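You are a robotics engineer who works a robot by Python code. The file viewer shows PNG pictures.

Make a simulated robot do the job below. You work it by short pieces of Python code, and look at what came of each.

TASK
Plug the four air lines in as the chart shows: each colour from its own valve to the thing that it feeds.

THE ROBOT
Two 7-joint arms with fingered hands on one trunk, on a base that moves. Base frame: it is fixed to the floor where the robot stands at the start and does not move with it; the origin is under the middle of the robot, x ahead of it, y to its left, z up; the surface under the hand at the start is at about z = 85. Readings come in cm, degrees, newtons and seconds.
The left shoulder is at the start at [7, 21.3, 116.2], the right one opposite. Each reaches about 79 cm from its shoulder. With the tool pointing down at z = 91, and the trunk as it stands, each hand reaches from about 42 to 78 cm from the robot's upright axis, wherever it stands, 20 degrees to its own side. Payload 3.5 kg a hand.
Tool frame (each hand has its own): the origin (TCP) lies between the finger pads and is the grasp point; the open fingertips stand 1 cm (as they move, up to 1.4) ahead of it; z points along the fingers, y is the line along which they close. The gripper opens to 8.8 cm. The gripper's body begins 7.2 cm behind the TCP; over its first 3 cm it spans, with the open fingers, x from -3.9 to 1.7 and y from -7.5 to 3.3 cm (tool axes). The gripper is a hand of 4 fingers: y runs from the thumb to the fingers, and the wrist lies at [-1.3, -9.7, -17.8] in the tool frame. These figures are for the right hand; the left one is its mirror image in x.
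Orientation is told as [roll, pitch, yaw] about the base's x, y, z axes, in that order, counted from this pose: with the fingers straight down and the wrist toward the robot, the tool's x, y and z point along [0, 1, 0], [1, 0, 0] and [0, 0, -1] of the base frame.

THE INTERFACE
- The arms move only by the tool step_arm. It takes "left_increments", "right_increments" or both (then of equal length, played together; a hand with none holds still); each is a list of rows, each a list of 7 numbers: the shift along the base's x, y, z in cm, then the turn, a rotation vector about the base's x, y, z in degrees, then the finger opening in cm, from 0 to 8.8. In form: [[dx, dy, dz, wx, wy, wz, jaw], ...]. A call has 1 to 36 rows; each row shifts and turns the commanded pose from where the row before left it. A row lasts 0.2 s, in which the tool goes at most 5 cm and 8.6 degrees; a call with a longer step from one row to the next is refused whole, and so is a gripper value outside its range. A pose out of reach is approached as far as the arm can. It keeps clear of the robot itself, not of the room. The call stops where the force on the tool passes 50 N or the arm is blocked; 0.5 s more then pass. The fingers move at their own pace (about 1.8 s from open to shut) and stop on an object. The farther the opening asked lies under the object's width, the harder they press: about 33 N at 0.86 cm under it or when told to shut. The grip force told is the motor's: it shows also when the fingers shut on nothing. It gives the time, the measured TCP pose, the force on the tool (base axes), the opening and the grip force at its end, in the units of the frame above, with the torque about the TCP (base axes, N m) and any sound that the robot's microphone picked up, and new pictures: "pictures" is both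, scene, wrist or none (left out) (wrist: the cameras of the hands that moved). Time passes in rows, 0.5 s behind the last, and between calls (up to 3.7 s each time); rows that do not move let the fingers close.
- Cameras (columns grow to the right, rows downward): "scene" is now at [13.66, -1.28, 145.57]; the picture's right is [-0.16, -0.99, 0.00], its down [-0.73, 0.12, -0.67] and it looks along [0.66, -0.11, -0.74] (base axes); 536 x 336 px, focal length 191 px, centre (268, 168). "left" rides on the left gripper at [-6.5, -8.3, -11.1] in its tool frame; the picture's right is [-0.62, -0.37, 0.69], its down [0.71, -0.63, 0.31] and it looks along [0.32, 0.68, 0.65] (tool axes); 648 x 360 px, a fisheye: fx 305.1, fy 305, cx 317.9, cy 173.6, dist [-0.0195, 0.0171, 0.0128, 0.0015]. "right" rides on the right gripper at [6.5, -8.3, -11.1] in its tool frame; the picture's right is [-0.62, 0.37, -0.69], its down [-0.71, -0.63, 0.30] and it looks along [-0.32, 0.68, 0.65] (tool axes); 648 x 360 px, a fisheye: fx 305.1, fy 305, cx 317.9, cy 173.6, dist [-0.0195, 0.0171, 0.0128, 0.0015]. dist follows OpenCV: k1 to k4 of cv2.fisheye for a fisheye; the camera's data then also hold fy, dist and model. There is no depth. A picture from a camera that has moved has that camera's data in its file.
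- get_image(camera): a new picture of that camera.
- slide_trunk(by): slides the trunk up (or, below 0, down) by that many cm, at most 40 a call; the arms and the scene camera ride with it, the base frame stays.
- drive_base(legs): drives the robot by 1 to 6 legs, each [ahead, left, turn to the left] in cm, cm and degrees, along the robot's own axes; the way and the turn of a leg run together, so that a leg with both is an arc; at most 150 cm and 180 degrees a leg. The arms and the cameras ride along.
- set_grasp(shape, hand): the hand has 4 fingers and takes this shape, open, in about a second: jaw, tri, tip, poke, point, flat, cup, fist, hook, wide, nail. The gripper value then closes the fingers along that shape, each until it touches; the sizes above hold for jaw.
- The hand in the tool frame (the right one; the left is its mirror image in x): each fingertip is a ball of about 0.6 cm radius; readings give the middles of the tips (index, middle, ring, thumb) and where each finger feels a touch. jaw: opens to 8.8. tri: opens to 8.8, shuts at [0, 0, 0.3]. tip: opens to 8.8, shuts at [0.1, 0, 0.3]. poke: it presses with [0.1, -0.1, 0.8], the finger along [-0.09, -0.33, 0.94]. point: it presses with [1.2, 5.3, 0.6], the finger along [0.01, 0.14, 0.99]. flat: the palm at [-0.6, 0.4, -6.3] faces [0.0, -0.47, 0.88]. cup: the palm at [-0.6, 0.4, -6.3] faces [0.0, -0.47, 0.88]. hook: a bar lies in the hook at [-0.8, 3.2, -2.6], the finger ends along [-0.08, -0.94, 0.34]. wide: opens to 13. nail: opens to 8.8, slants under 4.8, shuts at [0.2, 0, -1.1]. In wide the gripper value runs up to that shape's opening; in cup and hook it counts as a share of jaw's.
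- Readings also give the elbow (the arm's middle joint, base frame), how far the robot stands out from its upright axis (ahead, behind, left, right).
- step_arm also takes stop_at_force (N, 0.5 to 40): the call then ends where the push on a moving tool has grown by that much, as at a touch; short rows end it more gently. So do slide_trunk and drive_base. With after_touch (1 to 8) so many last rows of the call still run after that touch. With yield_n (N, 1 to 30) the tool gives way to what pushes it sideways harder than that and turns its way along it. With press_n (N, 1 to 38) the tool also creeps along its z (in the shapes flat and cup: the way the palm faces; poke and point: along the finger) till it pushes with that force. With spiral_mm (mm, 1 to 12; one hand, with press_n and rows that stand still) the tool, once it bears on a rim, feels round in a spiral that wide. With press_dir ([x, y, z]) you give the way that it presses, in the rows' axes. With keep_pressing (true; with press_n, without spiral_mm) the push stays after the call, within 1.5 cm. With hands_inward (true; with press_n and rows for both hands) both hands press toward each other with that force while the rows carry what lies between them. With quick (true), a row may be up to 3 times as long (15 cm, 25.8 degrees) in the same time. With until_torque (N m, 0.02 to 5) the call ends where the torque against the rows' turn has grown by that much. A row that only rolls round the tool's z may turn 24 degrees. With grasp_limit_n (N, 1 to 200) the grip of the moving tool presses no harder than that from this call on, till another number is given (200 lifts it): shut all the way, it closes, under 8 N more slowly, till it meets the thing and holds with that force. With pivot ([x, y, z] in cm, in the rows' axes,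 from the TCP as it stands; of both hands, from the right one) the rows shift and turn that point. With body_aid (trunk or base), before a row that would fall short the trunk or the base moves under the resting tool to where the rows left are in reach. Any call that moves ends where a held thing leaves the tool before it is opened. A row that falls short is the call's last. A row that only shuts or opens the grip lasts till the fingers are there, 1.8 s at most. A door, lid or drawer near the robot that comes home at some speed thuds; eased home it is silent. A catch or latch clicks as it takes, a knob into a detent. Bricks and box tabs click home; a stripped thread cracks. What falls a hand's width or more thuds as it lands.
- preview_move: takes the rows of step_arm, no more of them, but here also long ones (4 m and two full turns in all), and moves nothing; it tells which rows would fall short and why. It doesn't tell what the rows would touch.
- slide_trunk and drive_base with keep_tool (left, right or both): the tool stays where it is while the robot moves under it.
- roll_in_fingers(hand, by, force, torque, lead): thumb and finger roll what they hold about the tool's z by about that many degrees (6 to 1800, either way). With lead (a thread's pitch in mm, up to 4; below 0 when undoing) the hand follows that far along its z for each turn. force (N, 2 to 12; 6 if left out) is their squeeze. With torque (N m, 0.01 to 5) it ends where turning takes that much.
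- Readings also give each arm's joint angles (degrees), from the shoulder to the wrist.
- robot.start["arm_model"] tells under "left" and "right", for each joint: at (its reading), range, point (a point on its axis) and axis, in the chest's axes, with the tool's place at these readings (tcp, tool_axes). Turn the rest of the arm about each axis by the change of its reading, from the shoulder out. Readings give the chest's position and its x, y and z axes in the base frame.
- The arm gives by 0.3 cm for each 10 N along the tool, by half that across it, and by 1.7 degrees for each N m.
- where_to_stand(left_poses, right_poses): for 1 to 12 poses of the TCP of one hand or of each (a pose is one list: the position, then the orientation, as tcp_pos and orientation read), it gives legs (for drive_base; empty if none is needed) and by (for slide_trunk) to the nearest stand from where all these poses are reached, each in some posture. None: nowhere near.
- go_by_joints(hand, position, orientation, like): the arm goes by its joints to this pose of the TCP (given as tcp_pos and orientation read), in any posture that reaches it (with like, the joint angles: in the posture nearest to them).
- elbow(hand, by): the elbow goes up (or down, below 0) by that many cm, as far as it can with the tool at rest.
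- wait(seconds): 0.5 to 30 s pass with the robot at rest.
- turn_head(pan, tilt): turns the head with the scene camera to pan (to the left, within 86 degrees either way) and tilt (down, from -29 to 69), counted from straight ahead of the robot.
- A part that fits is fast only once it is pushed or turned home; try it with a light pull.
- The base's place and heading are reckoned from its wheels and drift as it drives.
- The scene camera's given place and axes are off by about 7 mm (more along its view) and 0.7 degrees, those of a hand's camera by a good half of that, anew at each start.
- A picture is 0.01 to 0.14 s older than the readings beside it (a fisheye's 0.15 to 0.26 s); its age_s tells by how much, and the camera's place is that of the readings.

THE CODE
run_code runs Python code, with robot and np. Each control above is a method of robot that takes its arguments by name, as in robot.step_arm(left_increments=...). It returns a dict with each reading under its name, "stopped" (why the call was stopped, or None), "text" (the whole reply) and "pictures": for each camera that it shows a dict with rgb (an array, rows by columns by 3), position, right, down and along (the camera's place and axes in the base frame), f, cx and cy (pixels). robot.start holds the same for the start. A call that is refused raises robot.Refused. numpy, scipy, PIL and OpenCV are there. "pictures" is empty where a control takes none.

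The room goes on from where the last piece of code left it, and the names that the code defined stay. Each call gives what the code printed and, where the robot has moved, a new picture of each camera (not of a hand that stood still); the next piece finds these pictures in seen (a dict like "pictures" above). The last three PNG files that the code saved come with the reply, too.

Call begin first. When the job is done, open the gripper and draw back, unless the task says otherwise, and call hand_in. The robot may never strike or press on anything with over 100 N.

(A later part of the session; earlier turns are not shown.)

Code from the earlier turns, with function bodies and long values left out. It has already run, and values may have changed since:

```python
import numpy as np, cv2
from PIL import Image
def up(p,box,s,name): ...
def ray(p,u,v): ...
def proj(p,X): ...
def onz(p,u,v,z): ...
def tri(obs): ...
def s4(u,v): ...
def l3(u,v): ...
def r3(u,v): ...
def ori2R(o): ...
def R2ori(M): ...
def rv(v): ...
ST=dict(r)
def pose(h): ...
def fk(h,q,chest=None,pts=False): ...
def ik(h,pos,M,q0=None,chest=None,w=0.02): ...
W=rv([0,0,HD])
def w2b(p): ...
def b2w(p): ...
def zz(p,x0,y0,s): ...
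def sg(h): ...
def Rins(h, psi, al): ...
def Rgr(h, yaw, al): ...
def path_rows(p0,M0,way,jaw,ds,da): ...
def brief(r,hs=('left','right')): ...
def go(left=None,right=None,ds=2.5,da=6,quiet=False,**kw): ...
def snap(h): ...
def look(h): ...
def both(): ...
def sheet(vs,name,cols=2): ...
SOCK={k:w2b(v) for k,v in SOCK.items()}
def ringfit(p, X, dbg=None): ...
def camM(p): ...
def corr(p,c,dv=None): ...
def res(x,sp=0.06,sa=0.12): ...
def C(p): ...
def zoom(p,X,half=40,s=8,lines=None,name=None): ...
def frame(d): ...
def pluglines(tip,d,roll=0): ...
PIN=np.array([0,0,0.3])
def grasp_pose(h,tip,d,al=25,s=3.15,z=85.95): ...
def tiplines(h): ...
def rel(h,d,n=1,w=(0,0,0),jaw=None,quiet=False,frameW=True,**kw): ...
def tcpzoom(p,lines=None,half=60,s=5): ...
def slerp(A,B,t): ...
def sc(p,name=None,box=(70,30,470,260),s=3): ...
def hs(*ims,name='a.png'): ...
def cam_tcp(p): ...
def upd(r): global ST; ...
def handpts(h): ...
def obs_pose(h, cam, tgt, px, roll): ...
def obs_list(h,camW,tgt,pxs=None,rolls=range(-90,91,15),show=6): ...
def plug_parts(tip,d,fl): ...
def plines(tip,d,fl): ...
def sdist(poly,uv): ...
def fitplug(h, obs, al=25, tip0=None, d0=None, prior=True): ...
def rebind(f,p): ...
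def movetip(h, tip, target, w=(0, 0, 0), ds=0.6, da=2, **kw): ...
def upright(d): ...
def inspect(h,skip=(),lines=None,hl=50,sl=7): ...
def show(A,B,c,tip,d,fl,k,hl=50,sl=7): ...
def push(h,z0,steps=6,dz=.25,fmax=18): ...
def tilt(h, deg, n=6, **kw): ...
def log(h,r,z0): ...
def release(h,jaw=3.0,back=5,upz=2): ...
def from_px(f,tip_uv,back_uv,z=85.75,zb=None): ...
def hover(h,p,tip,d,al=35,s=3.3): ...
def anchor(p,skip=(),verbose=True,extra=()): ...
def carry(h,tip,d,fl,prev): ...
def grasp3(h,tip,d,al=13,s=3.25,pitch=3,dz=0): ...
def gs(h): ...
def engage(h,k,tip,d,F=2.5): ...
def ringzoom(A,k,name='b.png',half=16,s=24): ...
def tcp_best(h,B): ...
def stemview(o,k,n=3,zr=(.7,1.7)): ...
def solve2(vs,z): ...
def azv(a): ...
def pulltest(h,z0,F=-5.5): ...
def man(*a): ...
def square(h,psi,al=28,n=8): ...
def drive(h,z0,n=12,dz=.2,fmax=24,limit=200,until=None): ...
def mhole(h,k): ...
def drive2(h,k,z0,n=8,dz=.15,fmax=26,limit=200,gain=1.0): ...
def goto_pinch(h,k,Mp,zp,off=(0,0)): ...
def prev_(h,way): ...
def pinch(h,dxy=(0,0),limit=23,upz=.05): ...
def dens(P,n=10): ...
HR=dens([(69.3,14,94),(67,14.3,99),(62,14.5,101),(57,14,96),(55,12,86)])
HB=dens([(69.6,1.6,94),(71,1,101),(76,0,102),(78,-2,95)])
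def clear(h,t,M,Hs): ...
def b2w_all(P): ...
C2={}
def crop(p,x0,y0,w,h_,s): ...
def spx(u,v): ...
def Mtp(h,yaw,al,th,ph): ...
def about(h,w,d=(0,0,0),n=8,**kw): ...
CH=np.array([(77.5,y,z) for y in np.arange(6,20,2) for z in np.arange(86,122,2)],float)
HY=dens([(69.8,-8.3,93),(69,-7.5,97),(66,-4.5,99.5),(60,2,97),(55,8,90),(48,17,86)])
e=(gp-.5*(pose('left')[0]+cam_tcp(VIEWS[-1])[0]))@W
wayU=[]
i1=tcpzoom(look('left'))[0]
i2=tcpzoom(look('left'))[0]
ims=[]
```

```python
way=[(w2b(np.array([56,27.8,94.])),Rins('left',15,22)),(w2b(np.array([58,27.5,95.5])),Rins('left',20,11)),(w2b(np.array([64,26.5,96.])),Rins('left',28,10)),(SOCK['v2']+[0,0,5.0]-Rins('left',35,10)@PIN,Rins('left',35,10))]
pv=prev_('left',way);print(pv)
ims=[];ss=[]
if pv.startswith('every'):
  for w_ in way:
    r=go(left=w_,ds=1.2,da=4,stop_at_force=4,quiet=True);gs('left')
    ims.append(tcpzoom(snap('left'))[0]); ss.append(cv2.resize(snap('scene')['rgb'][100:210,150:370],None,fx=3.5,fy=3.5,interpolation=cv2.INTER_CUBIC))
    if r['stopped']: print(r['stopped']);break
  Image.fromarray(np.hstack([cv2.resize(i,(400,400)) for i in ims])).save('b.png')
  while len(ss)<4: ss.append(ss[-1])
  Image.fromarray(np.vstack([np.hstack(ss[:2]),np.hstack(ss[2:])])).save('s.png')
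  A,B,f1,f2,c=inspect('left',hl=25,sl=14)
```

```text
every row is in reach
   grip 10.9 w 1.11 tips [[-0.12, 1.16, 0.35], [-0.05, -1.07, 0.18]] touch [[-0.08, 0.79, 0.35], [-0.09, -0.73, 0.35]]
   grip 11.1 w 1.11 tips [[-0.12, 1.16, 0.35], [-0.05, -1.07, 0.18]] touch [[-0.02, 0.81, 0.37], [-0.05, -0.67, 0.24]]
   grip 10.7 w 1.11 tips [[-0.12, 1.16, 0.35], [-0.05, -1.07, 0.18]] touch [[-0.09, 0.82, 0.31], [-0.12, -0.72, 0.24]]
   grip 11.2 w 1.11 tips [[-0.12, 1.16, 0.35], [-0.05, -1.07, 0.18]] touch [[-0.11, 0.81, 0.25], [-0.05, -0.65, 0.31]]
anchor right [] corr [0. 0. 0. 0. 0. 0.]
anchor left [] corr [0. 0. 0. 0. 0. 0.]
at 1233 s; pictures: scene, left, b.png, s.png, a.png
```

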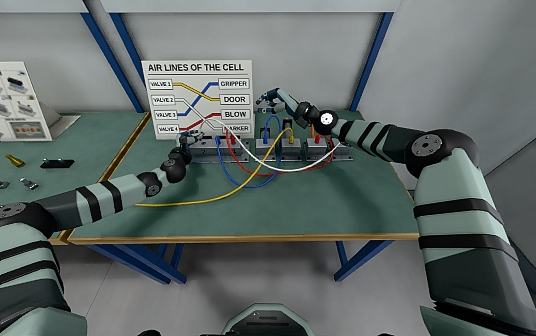

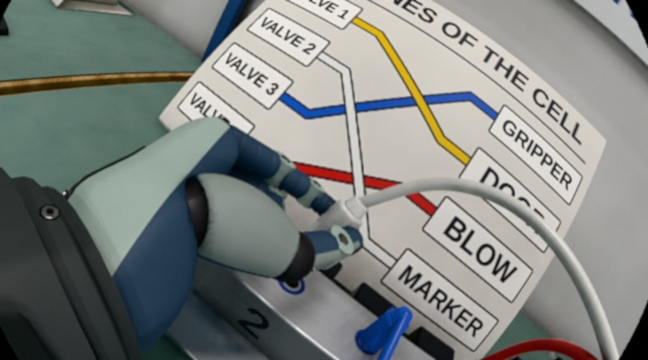

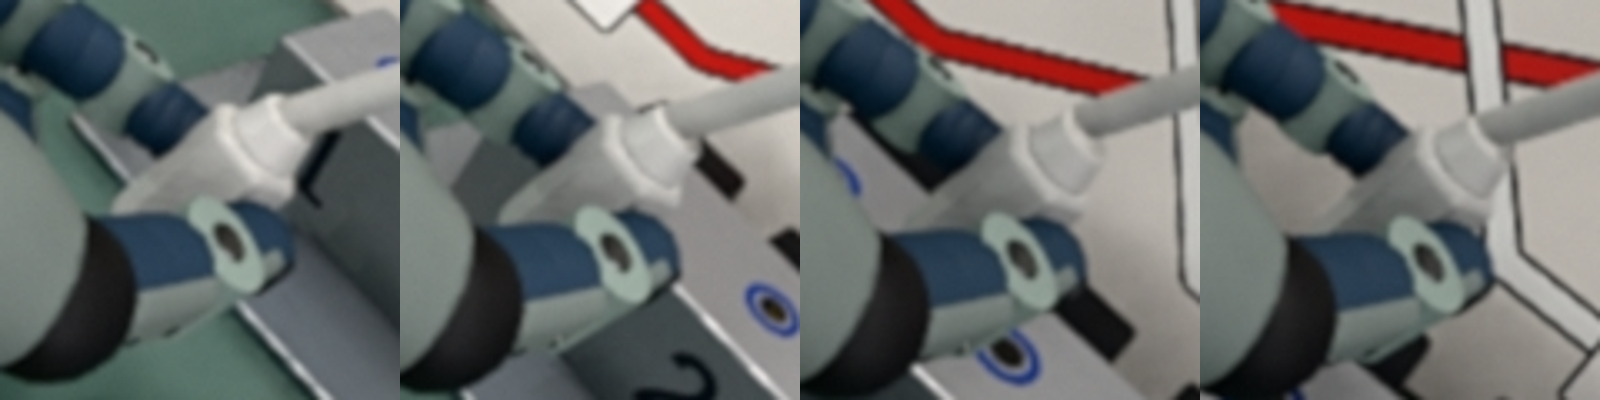

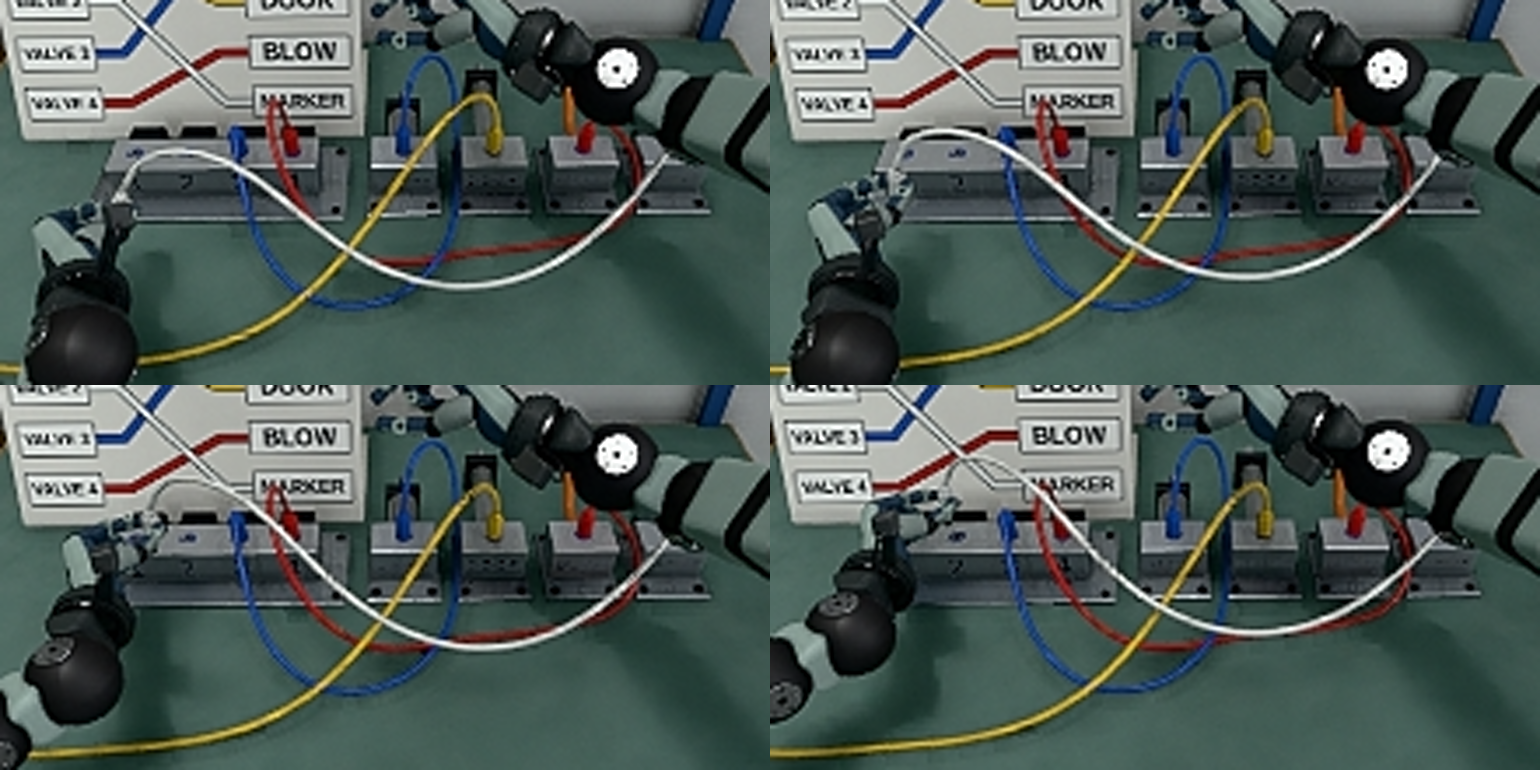

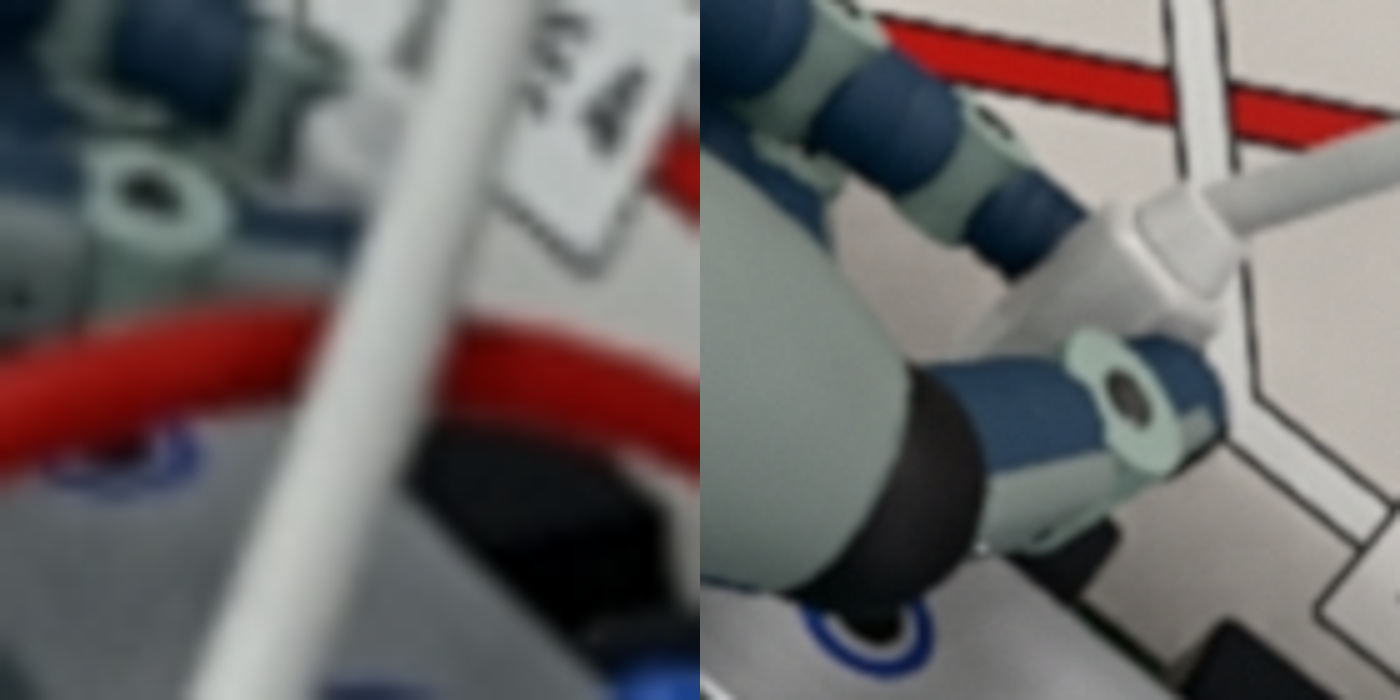

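```python
HW=dens([(69,25.5,97),(68.5,24.5,101),(67,21,104),(64,15,103),(61,8,97),(58,0,90),(58,-10,91),(63,-19,100),(68,-25,102),(70.4,-28.3,96)])
LH=b2w_all(pose('left')[0]+handpts('left')@pose('left')[1].T)
for nm,cam,px,roll in [('ha',(39,10,108),(178,320),10),('hc',(45,1,110),(178,320),0),('hd',(46,0,111),(178,320),0),('he',(61,-9,111),(178,320),0),('hf',(60,-9,112),(178,320),0)]:
    t,M=obs_pose('right',w2b(np.array(cam,float)),SOCK['v2']+[0,0,1],px,roll); C2[nm]=(t,M)
    q,e=ik('right',t,M)
    print(nm,b2w(t),clear('right',t,M,[HW,HY,HR,HB,CH,LH]),q.round(0),round(e,2))
ORC=C2['hc']
way=[(pose('right')[0]+[0,0,2],pose('right')[1]),(ORC[0]+[0,0,2],ORC[1]),ORC]
pv=prev_('right',way);print(pv)
if pv.startswith('every'):
    r=go(right=way,stop_at_force=5)
    A,B,f1,f2,c=inspect('left',hl=25,sl=14)
    Image.fromarray(crop(A,80,200,200,160,5)).save('l.png')
```

```text
ha [ 54.04  10.1  104.76] [9.1, 9.8, 8.5, 16.6, 21.4, 12.2] [114.   7.  58. 113.  10.  85.   5.] 0.0
hc [ 59.07   6.56 107.24] [8.6, 10.0, 9.6, 11.6, 15.7, 17.0] [107.  28.  56. 103. -30.  33. -44.] 0.0
hd [ 59.79   6.09 107.94] [9.2, 10.1, 10.3, 11.4, 14.9, 17.8] [110.  28.  54. 101. -28.  28. -39.] 0.0
he [ 70.12   3.04 108.13] [4.6, 6.5, 14.0, 5.9, 5.2, 23.5] [ 87.   1.  97.  12.  -0. -62. -55.] 0.49
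hf [ 69.44   2.74 108.88] [5.7, 7.1, 14.5, 6.9, 6.0, 24.1] [ 88.  10.  91.  28.  -8. -52. -46.] 0.0
every row is in reach
  right W [ 59.13   6.32 107.29] ori [59.6, -42.5, -12.5] F [0.4, 0.1, 0.5] M [0.03, -0.01, 0.0] w 1.01 g 0.0
   left_touch [[-0.04, 0.85, 0.25], None, None, [-0.1, -0.55, 0.28]]
anchor right [('v2', [0.1, -1.3], 0.37)] corr [-0.04 -0.01 -0.08 -0.07  0.08  0.03]
anchor left [] corr [0. 0. 0. 0. 0. 0.]
at 1240 s; pictures: scene, right, a.png, l.png
```

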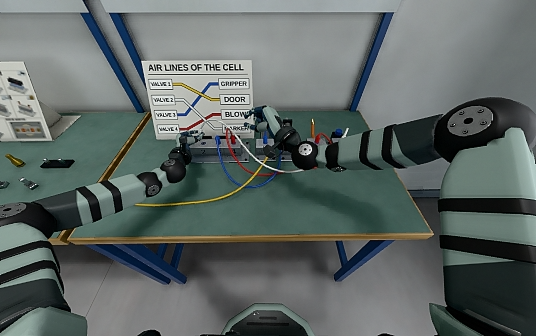

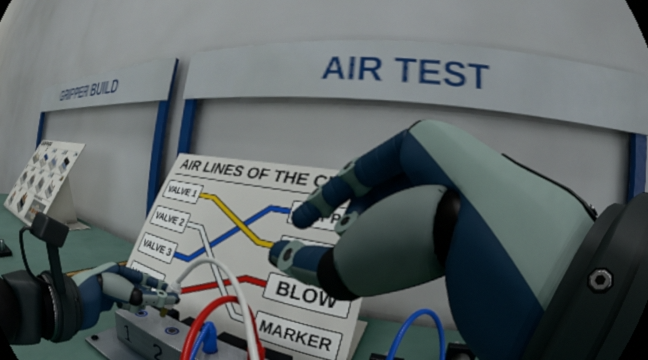

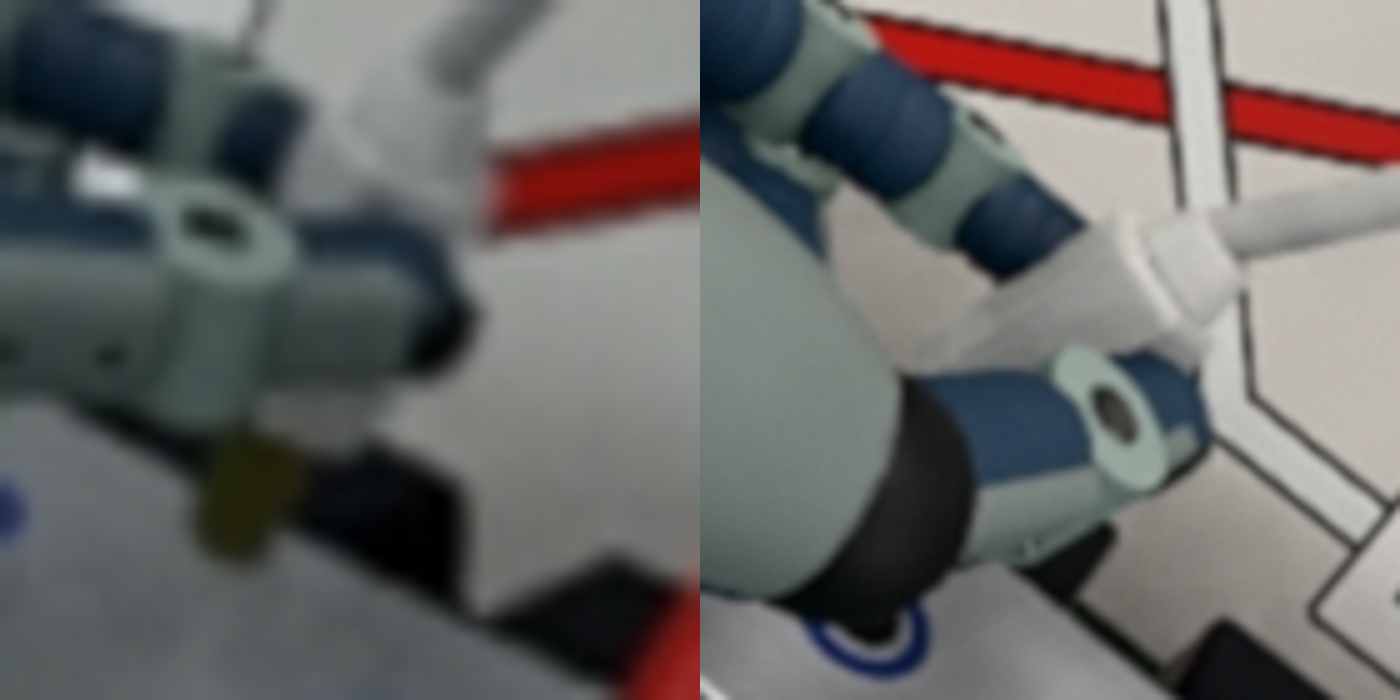

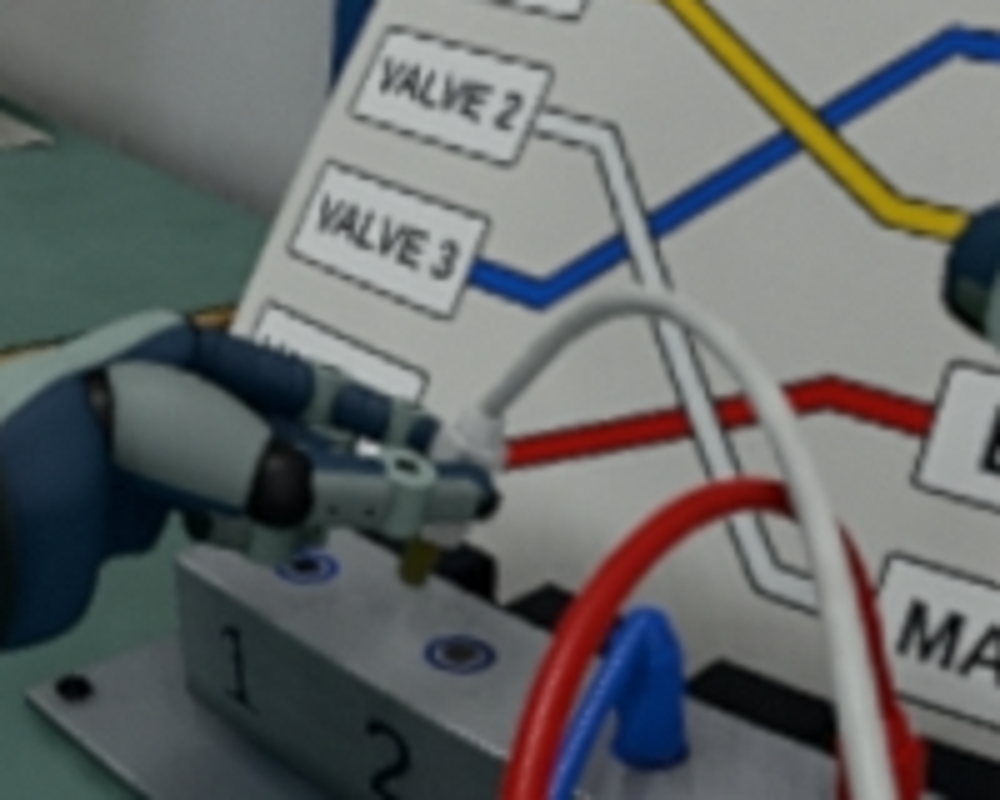

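```python
Mg=Rgr('left',-8,30)
t0,M0=pose('left')
way=[(w2b(np.array([61,28,96.5])),Rins('left',50,20)),(w2b(np.array([54,30,93.])),Rins('left',75,45)),(w2b(np.array([51,32,90.])),Rins('left',92,80)),(w2b(np.array([51,34,88.])),Mg)]
pv=prev_('left',way);print(pv)
ims=[]
if pv.startswith('every'):
  for w_ in way:
    r=go(left=w_,ds=1.3,da=5,stop_at_force=4,quiet=True);gs('left')
    ims.append(tcpzoom(snap('left'))[0])
    if r['stopped']: print(r['stopped']);break
  hs(*[cv2.resize(i,(400,400)) for i in ims])
Image.fromarray(snap('scene')['rgb'][70:260,90:470]).resize((1520,760),Image.BICUBIC).save('s.png')
```

```text
every row is in reach
   grip 11.0 w 1.2 tips [[-0.15, 1.07, 0.37], [-0.14, -1.15, 0.2]] touch [[-0.02, 0.81, 0.35], [-0.09, -0.73, 0.35]]
   grip 11.0 w 1.2 tips [[0.04, 1.09, 0.27], [-0.14, -1.15, 0.2]] touch [[0.03, 0.7, 0.23], [-0.12, -0.75, 0.31]]
   grip 10.3 w 1.2 tips [[0.04, 1.09, 0.27], [-0.16, -1.14, 0.34]] touch [[-0.02, 0.81, 0.38], [-0.14, -0.71, 0.25]]
   grip 10.6 w 1.19 tips [[0.04, 1.09, 0.27], [0.03, -1.11, 0.13]] touch [[-0.04, 0.75, 0.31], [-0.22, -0.71, 0.35]]
at 1252 s; pictures: scene, left, a.png, s.png
```

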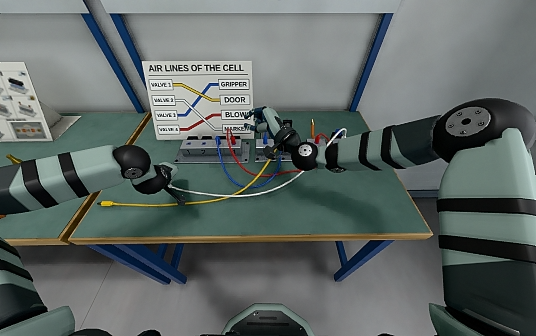

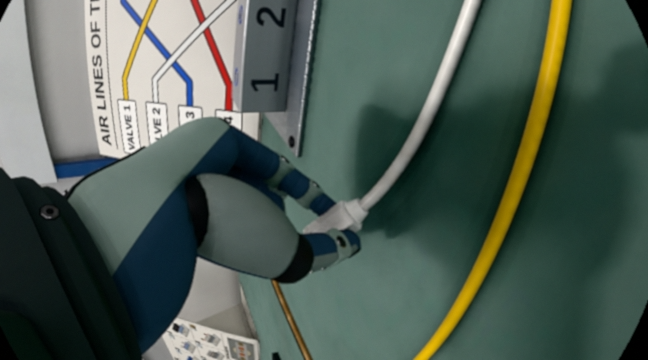

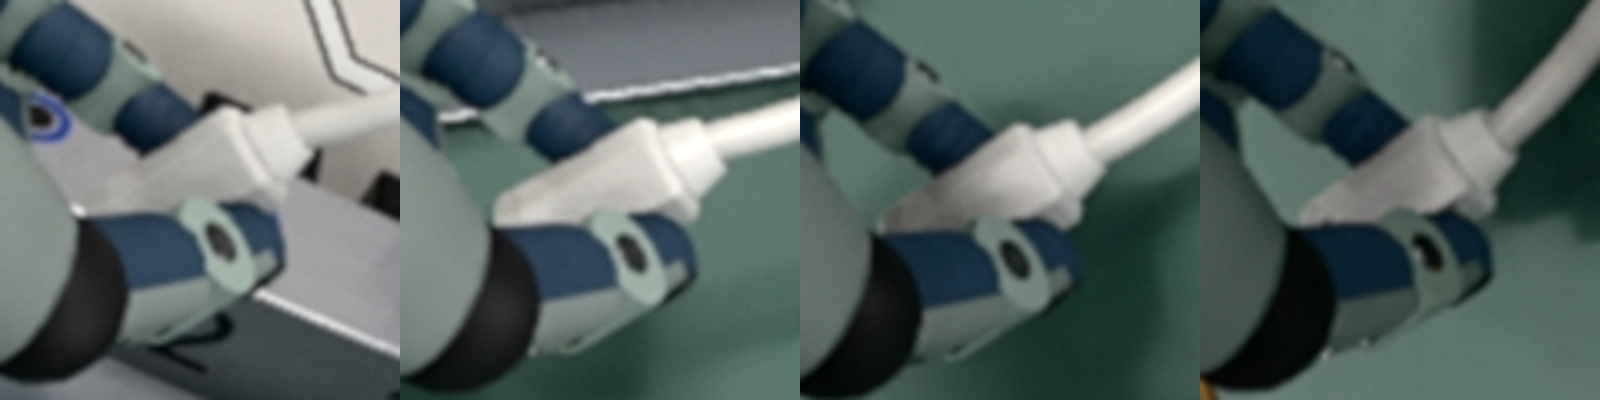

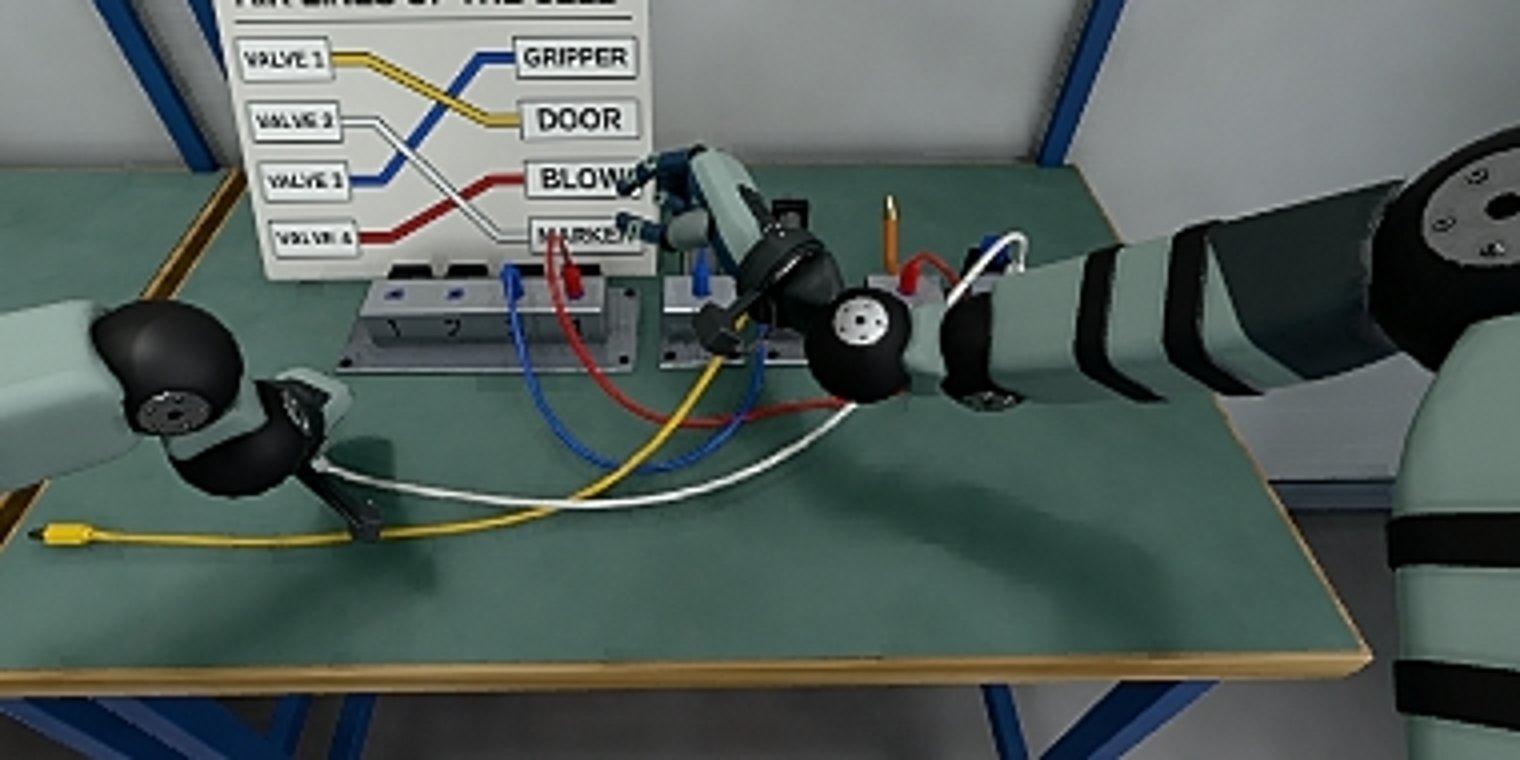

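```python
ORA=C2['ha']
way=[(w2b(np.array([56,7,108.])),slerp(ORC[1],ORA[1],.5)),ORA]
pv=prev_('right',way);print(pv)
if pv.startswith('every'): r=go(right=way,stop_at_force=5)
r=rel('left',[0,0,0],2,grasp_limit_n=14,quiet=True);gs('left')
r=rel('left',[0,-.3,-2.4],18,stop_at_force=2.5);gs('left')
i1=tcpzoom(look('left'))[0]
hs(i1)
```

```text
every row is in reach
  right W [ 53.97  10.13 104.82] ori [68.4, -36.8, -41.2] F [-0.1, 0.7, 0.3] M [0.02, -0.03, 0.0] w 1.01 g 0.1
   left_touch [[-0.07, 0.77, 0.28], None, None, [-0.02, -0.66, 0.27]]
   grip 6.4 w 1.21 tips [[0.02, 1.19, 0.28], [-0.09, -1.04, 0.15]] touch [[0.03, 0.76, 0.31], [-0.08, -0.76, 0.32]]
  left W [50.86 33.85 86.27] ori [29.8, -0.3, -17.3] F [0.6, 1.3, 0.8] M [0.02, 0.0, 0.02] w 1.0 g 8.7
  STOPPED stopped in row 17 (left hand): the force on the tool changed by as much as was asked; the commanded pose now lies on the row's line, as far along as the tool got
   left_touch [[-0.1, 0.78, 0.32], None, None, [0.01, -0.67, 0.22]]
   grip 8.7 w 1.0 tips [[-0.15, 1.04, 0.33], [0.06, -0.96, 0.22]] touch [[-0.1, 0.78, 0.32], [0.01, -0.67, 0.22]]
at 1261 s; pictures: scene, right, left, a.png
```

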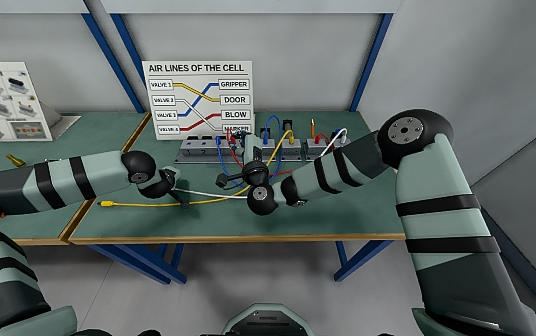

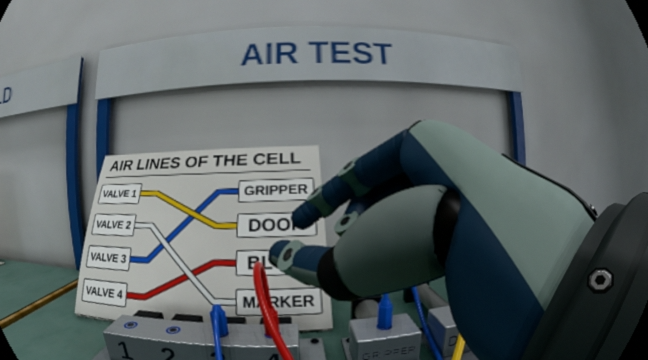

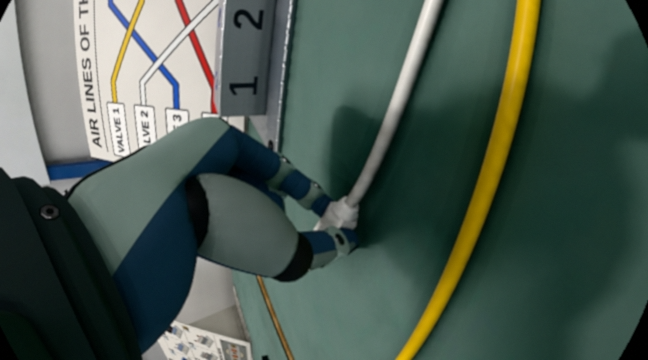

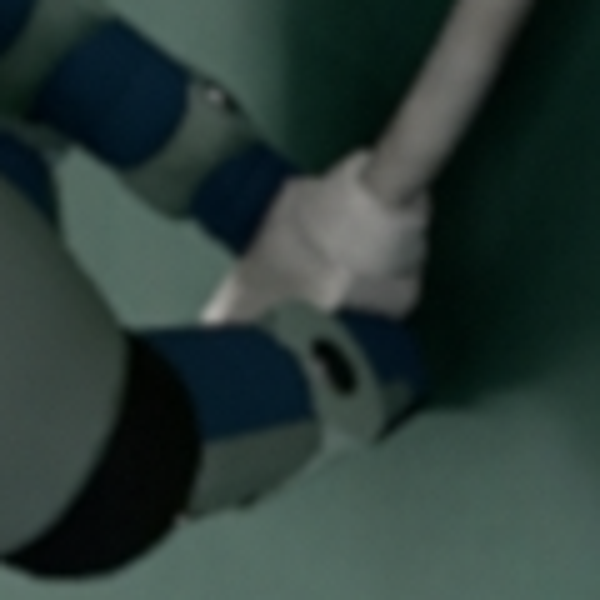

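```python
r=rel('left',[0,0,-.4],4,stop_at_force=2.5);gs('left')
i0=tcpzoom(look('left'))[0]
r=rel('left',[0,0,1.5],5,quiet=True);gs('left')
r=rel('left',[0,0,0],2,grasp_limit_n=19,quiet=True);gs('left')
r=rel('left',[0,0,0],2,grasp_limit_n=25,quiet=True);gs('left')
ims=[i0,tcpzoom(snap('left'))[0]]
way=[(w2b(np.array([58,32,92.])),Mtp('left',-22,25,4,15)),(w2b(np.array([66.5,28,94.])),Mtp('left',-38,25,8,40))]
pv=prev_('left',way);print(pv)
if pv.startswith('every'):
  for w_ in way:
    r=go(left=w_,ds=1.2,da=4,stop_at_force=4);gs('left')
    ims.append(tcpzoom(snap('left'))[0])
    if r['stopped']: print(r['stopped']);break
hs(*[cv2.resize(i,(400,400)) for i in ims])
Image.fromarray(snap('scene')['rgb'][70:260,90:470]).resize((1520,760),Image.BICUBIC).save('s.png')
Image.fromarray(snap('right')['rgb']).resize((1296,720),Image.BICUBIC).save('l.png')
```

```text
left W [51.02 33.89 86.27] ori [29.8, -0.3, -17.3] F [-0.8, 0.7, 3.6] M [-0.03, 0.02, 0.01] w 0.9 g 13.9
  STOPPED stopped in row 4 (left hand): the force on the tool changed by as much as was asked; the commanded pose now lies on the row's line, as far along as the tool got
   left_touch [[-0.1, 0.77, 0.31], None, None, [-0.05, -0.68, 0.14]]
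   grip 13.9 w 0.9 tips [[-0.1, 1.02, 0.35], [0.06, -0.96, 0.22]] touch [[-0.1, 0.77, 0.31], [-0.05, -0.68, 0.14]]
   grip 6.2 w 0.91 tips [[-0.1, 1.02, 0.35], [-0.18, -1.0, 0.16]] touch [[-0.14, 0.75, 0.34], [-0.23, -0.77, 0.24]]
   grip 8.1 w 0.82 tips [[-0.1, 1.02, 0.35], [-0.08, -1.07, 0.27]] touch [[0.03, 0.77, 0.32], [-0.13, -0.61, 0.29]]
   grip 11.1 w 0.83 tips [[-0.1, 1.02, 0.35], [-0.12, -0.9, 0.24]] touch [[-0.09, 0.77, 0.33], [-0.13, -0.71, 0.22]]
every row is in reach
  left W [58.14 31.98 91.85] ori [21.2, -14.7, -30.8] F [-0.2, 0.2, -0.1] M [0.05, 0.02, -0.03] w 0.86 g 11.0
   left_touch [[-0.09, 0.82, 0.31], None, None, [-0.3, -0.69, 0.32]]
   grip 11.0 w 0.86 tips [[-0.1, 1.02, 0.35], [-0.31, -0.83, 0.32]] touch [[-0.09, 0.82, 0.31], [-0.3, -0.69, 0.32]]
  left W [66.4  28.02 94.04] ori [14.4, -39.6, -40.7] F [-0.4, -0.2, -0.2] M [0.0, 0.05, -0.01] w 0.86 g 11.8
   left_touch [[-0.07, 0.78, 0.33], None, None, [-0.06, -0.71, 0.3]]
   grip 11.8 w 0.86 tips [[-0.1, 1.02, 0.35], [-0.11, -0.93, 0.29]] touch [[-0.07, 0.78, 0.33], [-0.06, -0.71, 0.3]]
at 1274 s; pictures: scene, left, a.png, s.png, l.png
```

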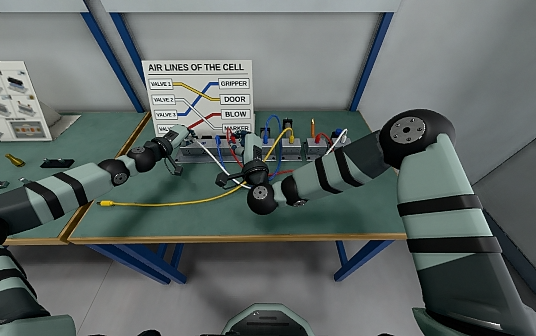

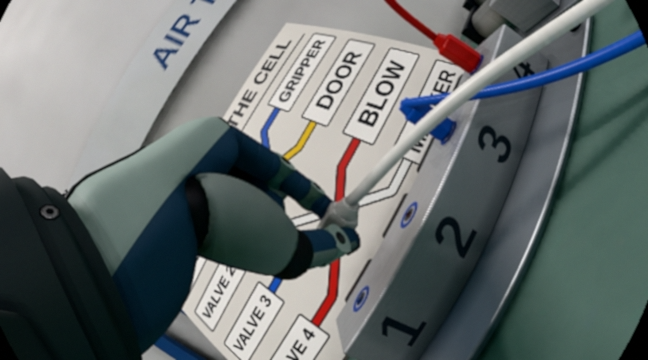

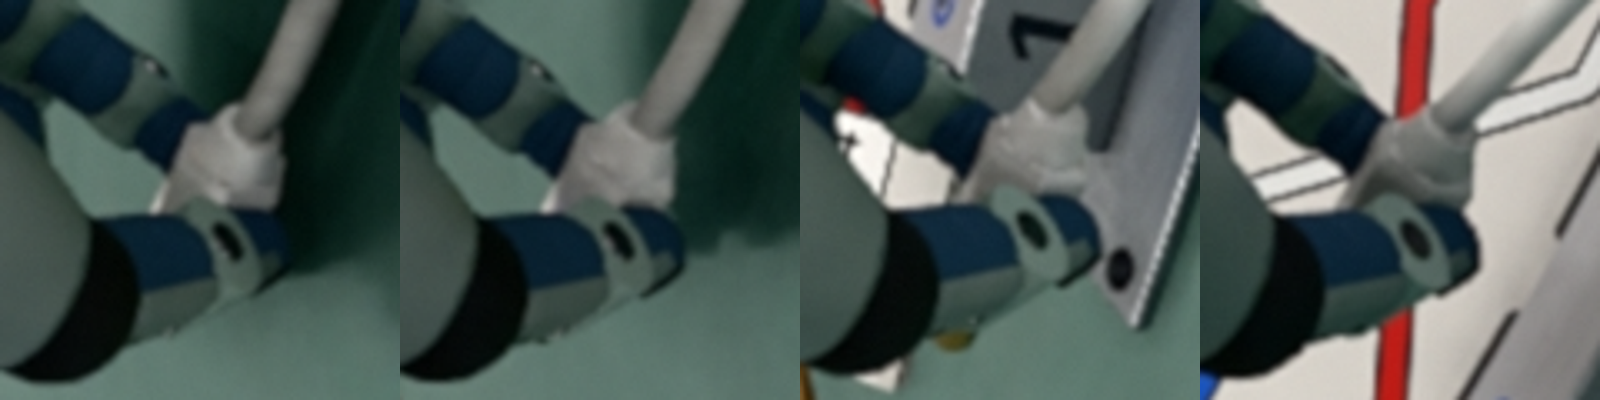

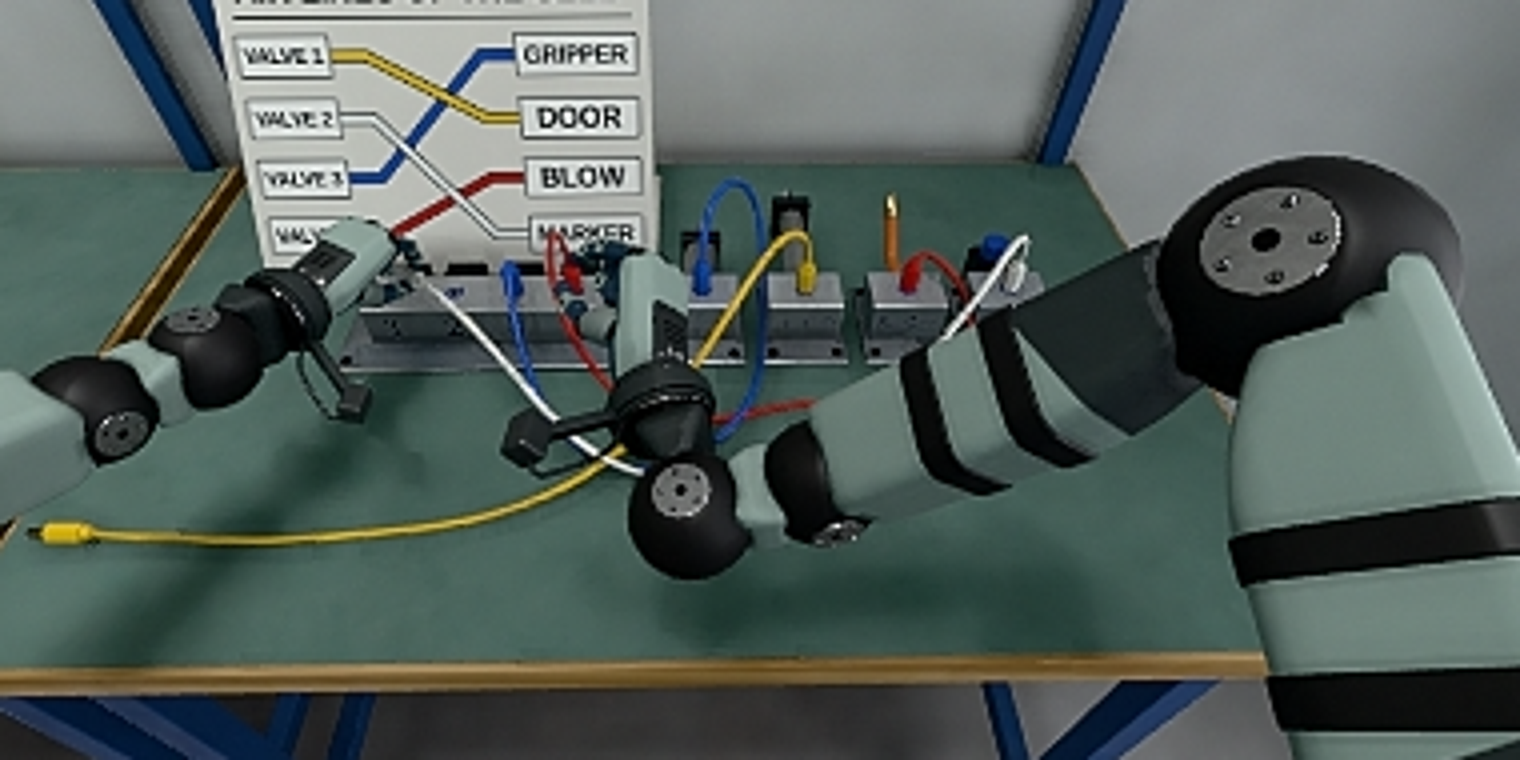

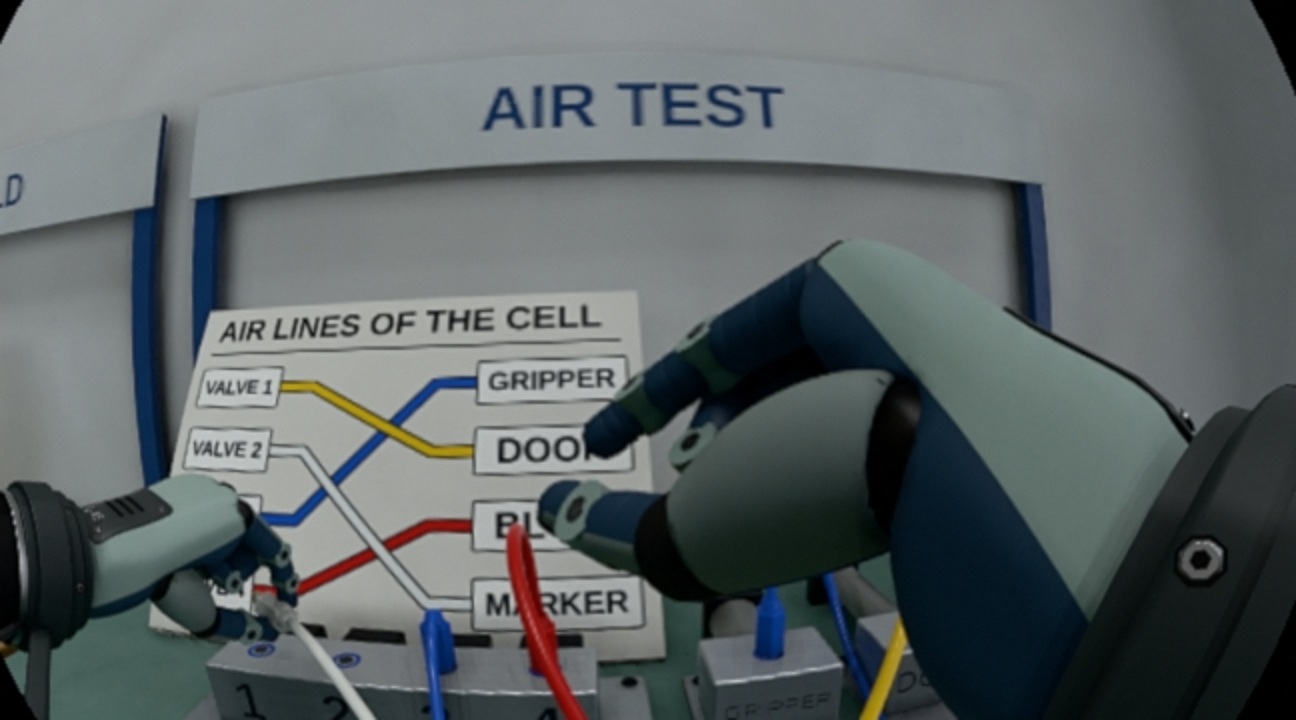

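```python
way=[]
for pos,th,ph in [((67.3,27.2,94.5),25,75),((68.2,26.3,95),55,90),((69,25.6,95.3),88,90)]:
    way.append((w2b(np.array(pos)),Mtp('left',-40,21,th,ph)))
    P=b2w_all(way[-1][0]+handpts('left')@way[-1][1].T); RH=b2w_all(pose('right')[0]+handpts('right')@pose('right')[1].T); print(P[P[:,2].argmin()],clear('left',*way[-1],[RH,CH]))
pv=prev_('left',way);print(pv)
ims=[];ss=[]
if pv.startswith('every'):
  for w_ in way:
    r=go(left=w_,ds=1.2,da=4,stop_at_force=4,quiet=True);gs('left')
    ims.append(tcpzoom(snap('left'))[0]); ss.append(crop(snap('right'),80,220,200,140,2))
    if r['stopped']: print(r['stopped']);break
  Image.fromarray(np.vstack([np.hstack([cv2.resize(i,(400,400)) for i in ims]),np.hstack(ss)])).save('b.png')
  A,B,f1,f2,c=inspect('left',hl=25,sl=14)
```

```text
[47.07 33.28 88.14] [15.1, 12.9]
[56.9  28.08 90.36] [10.3, 11.7]
[67.69 32.02 93.23] [12.3, 10.6]
every row is in reach
   grip 11.0 w 0.87 tips [[-0.1, 1.02, 0.35], [-0.11, -0.93, 0.29]] touch [[-0.08, 0.79, 0.35], [-0.07, -0.71, 0.33]]
   grip 11.2 w 0.93 tips [[-0.1, 1.02, 0.35], [-0.01, -1.0, 0.27]] touch [[0.02, 0.8, 0.29], [0.0, -0.65, 0.33]]
   grip 11.0 w 0.86 tips [[-0.18, 1.2, 0.43], [-0.09, -0.83, 0.23]] touch [[-0.14, 0.91, 0.48], [-0.08, -0.61, 0.12]]
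anchor right [('v1', [-0.5, -0.5], 0.39), ('v2', [-0.3, -0.6], 0.38)] corr [-0.01 -0.02 -0.05 -0.04  0.04 -0.02]
anchor left [] corr [0. 0. 0. 0. 0. 0.]
at 1284 s; pictures: scene, left, b.png, a.png
```

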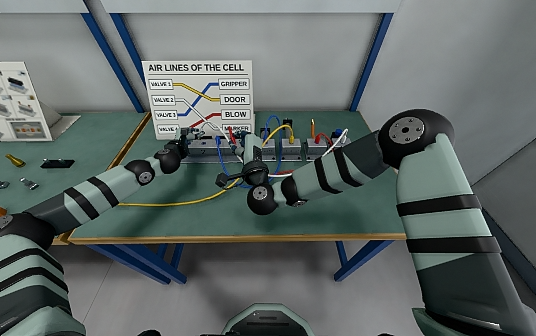

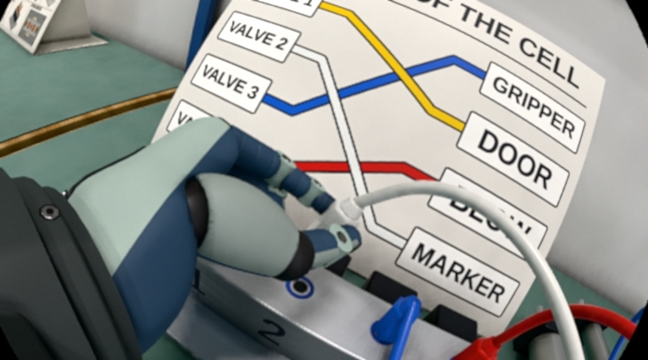

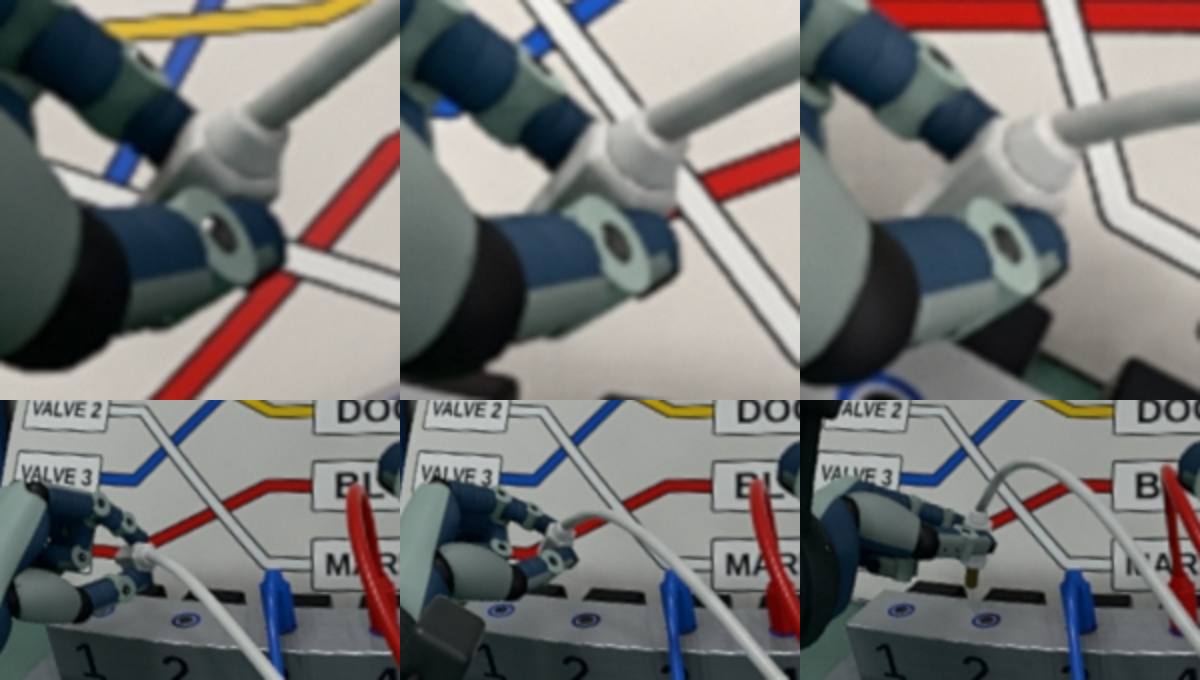

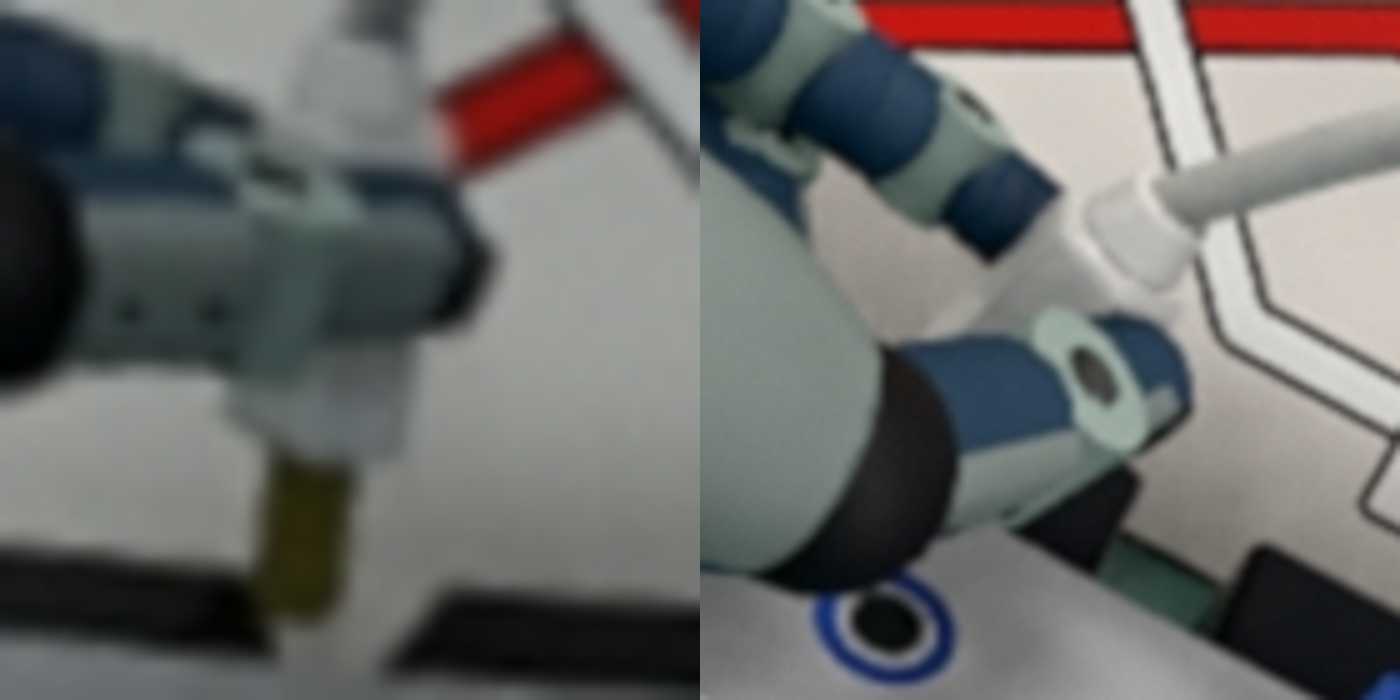

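```python
tip,d,fl=fitplug('left',[(f1,'tip',293,605),(f1,'hex',226,410),(f1,'hex',408,440),(f1,'hex',250,130),(f1,'stem',259,530),(f1,'stem',348,530),(f1,'col',362,50),(f2,'hex',360,198),(f2,'hex',240,320),(f2,'hex',482,300),(f2,'col',470,205)],al=8)
ln=plines(tip,d,fl); i1=zoom(A,c,35,10,ln)[0]; i2=zoom(B,c+[0,0,.7],70,5,ln)[0]
Image.fromarray(np.hstack([i1,i2])).save('b.png')
dt=d@pose('left')[1]; alh=np.degrees(np.arctan2(dt[2],dt[0])); print('in-hand',alh,(tip-SOCK['v2'])@W)
```

```text
tip W [69.02 26.27 91.94] dir W [-0.14  0.24 -0.96] tilt 16.4 | tool tip [3.4  0.39 0.66] dir [0.99 0.06 0.09] sd [0.16 0.06 0.05 0.04 0.01]
  res [-0.1 -1.2  0.1  0.2 -0.6 -0.1 -1.3  0.5 -2.1  0.  -1.4 -0.4 -0.8 -0.2 -0.7 -0.4 -0.   1. ]
in-hand 5.432394847671234 [0.06 0.72 1.97]
at 1284 s; pictures: b.png
```

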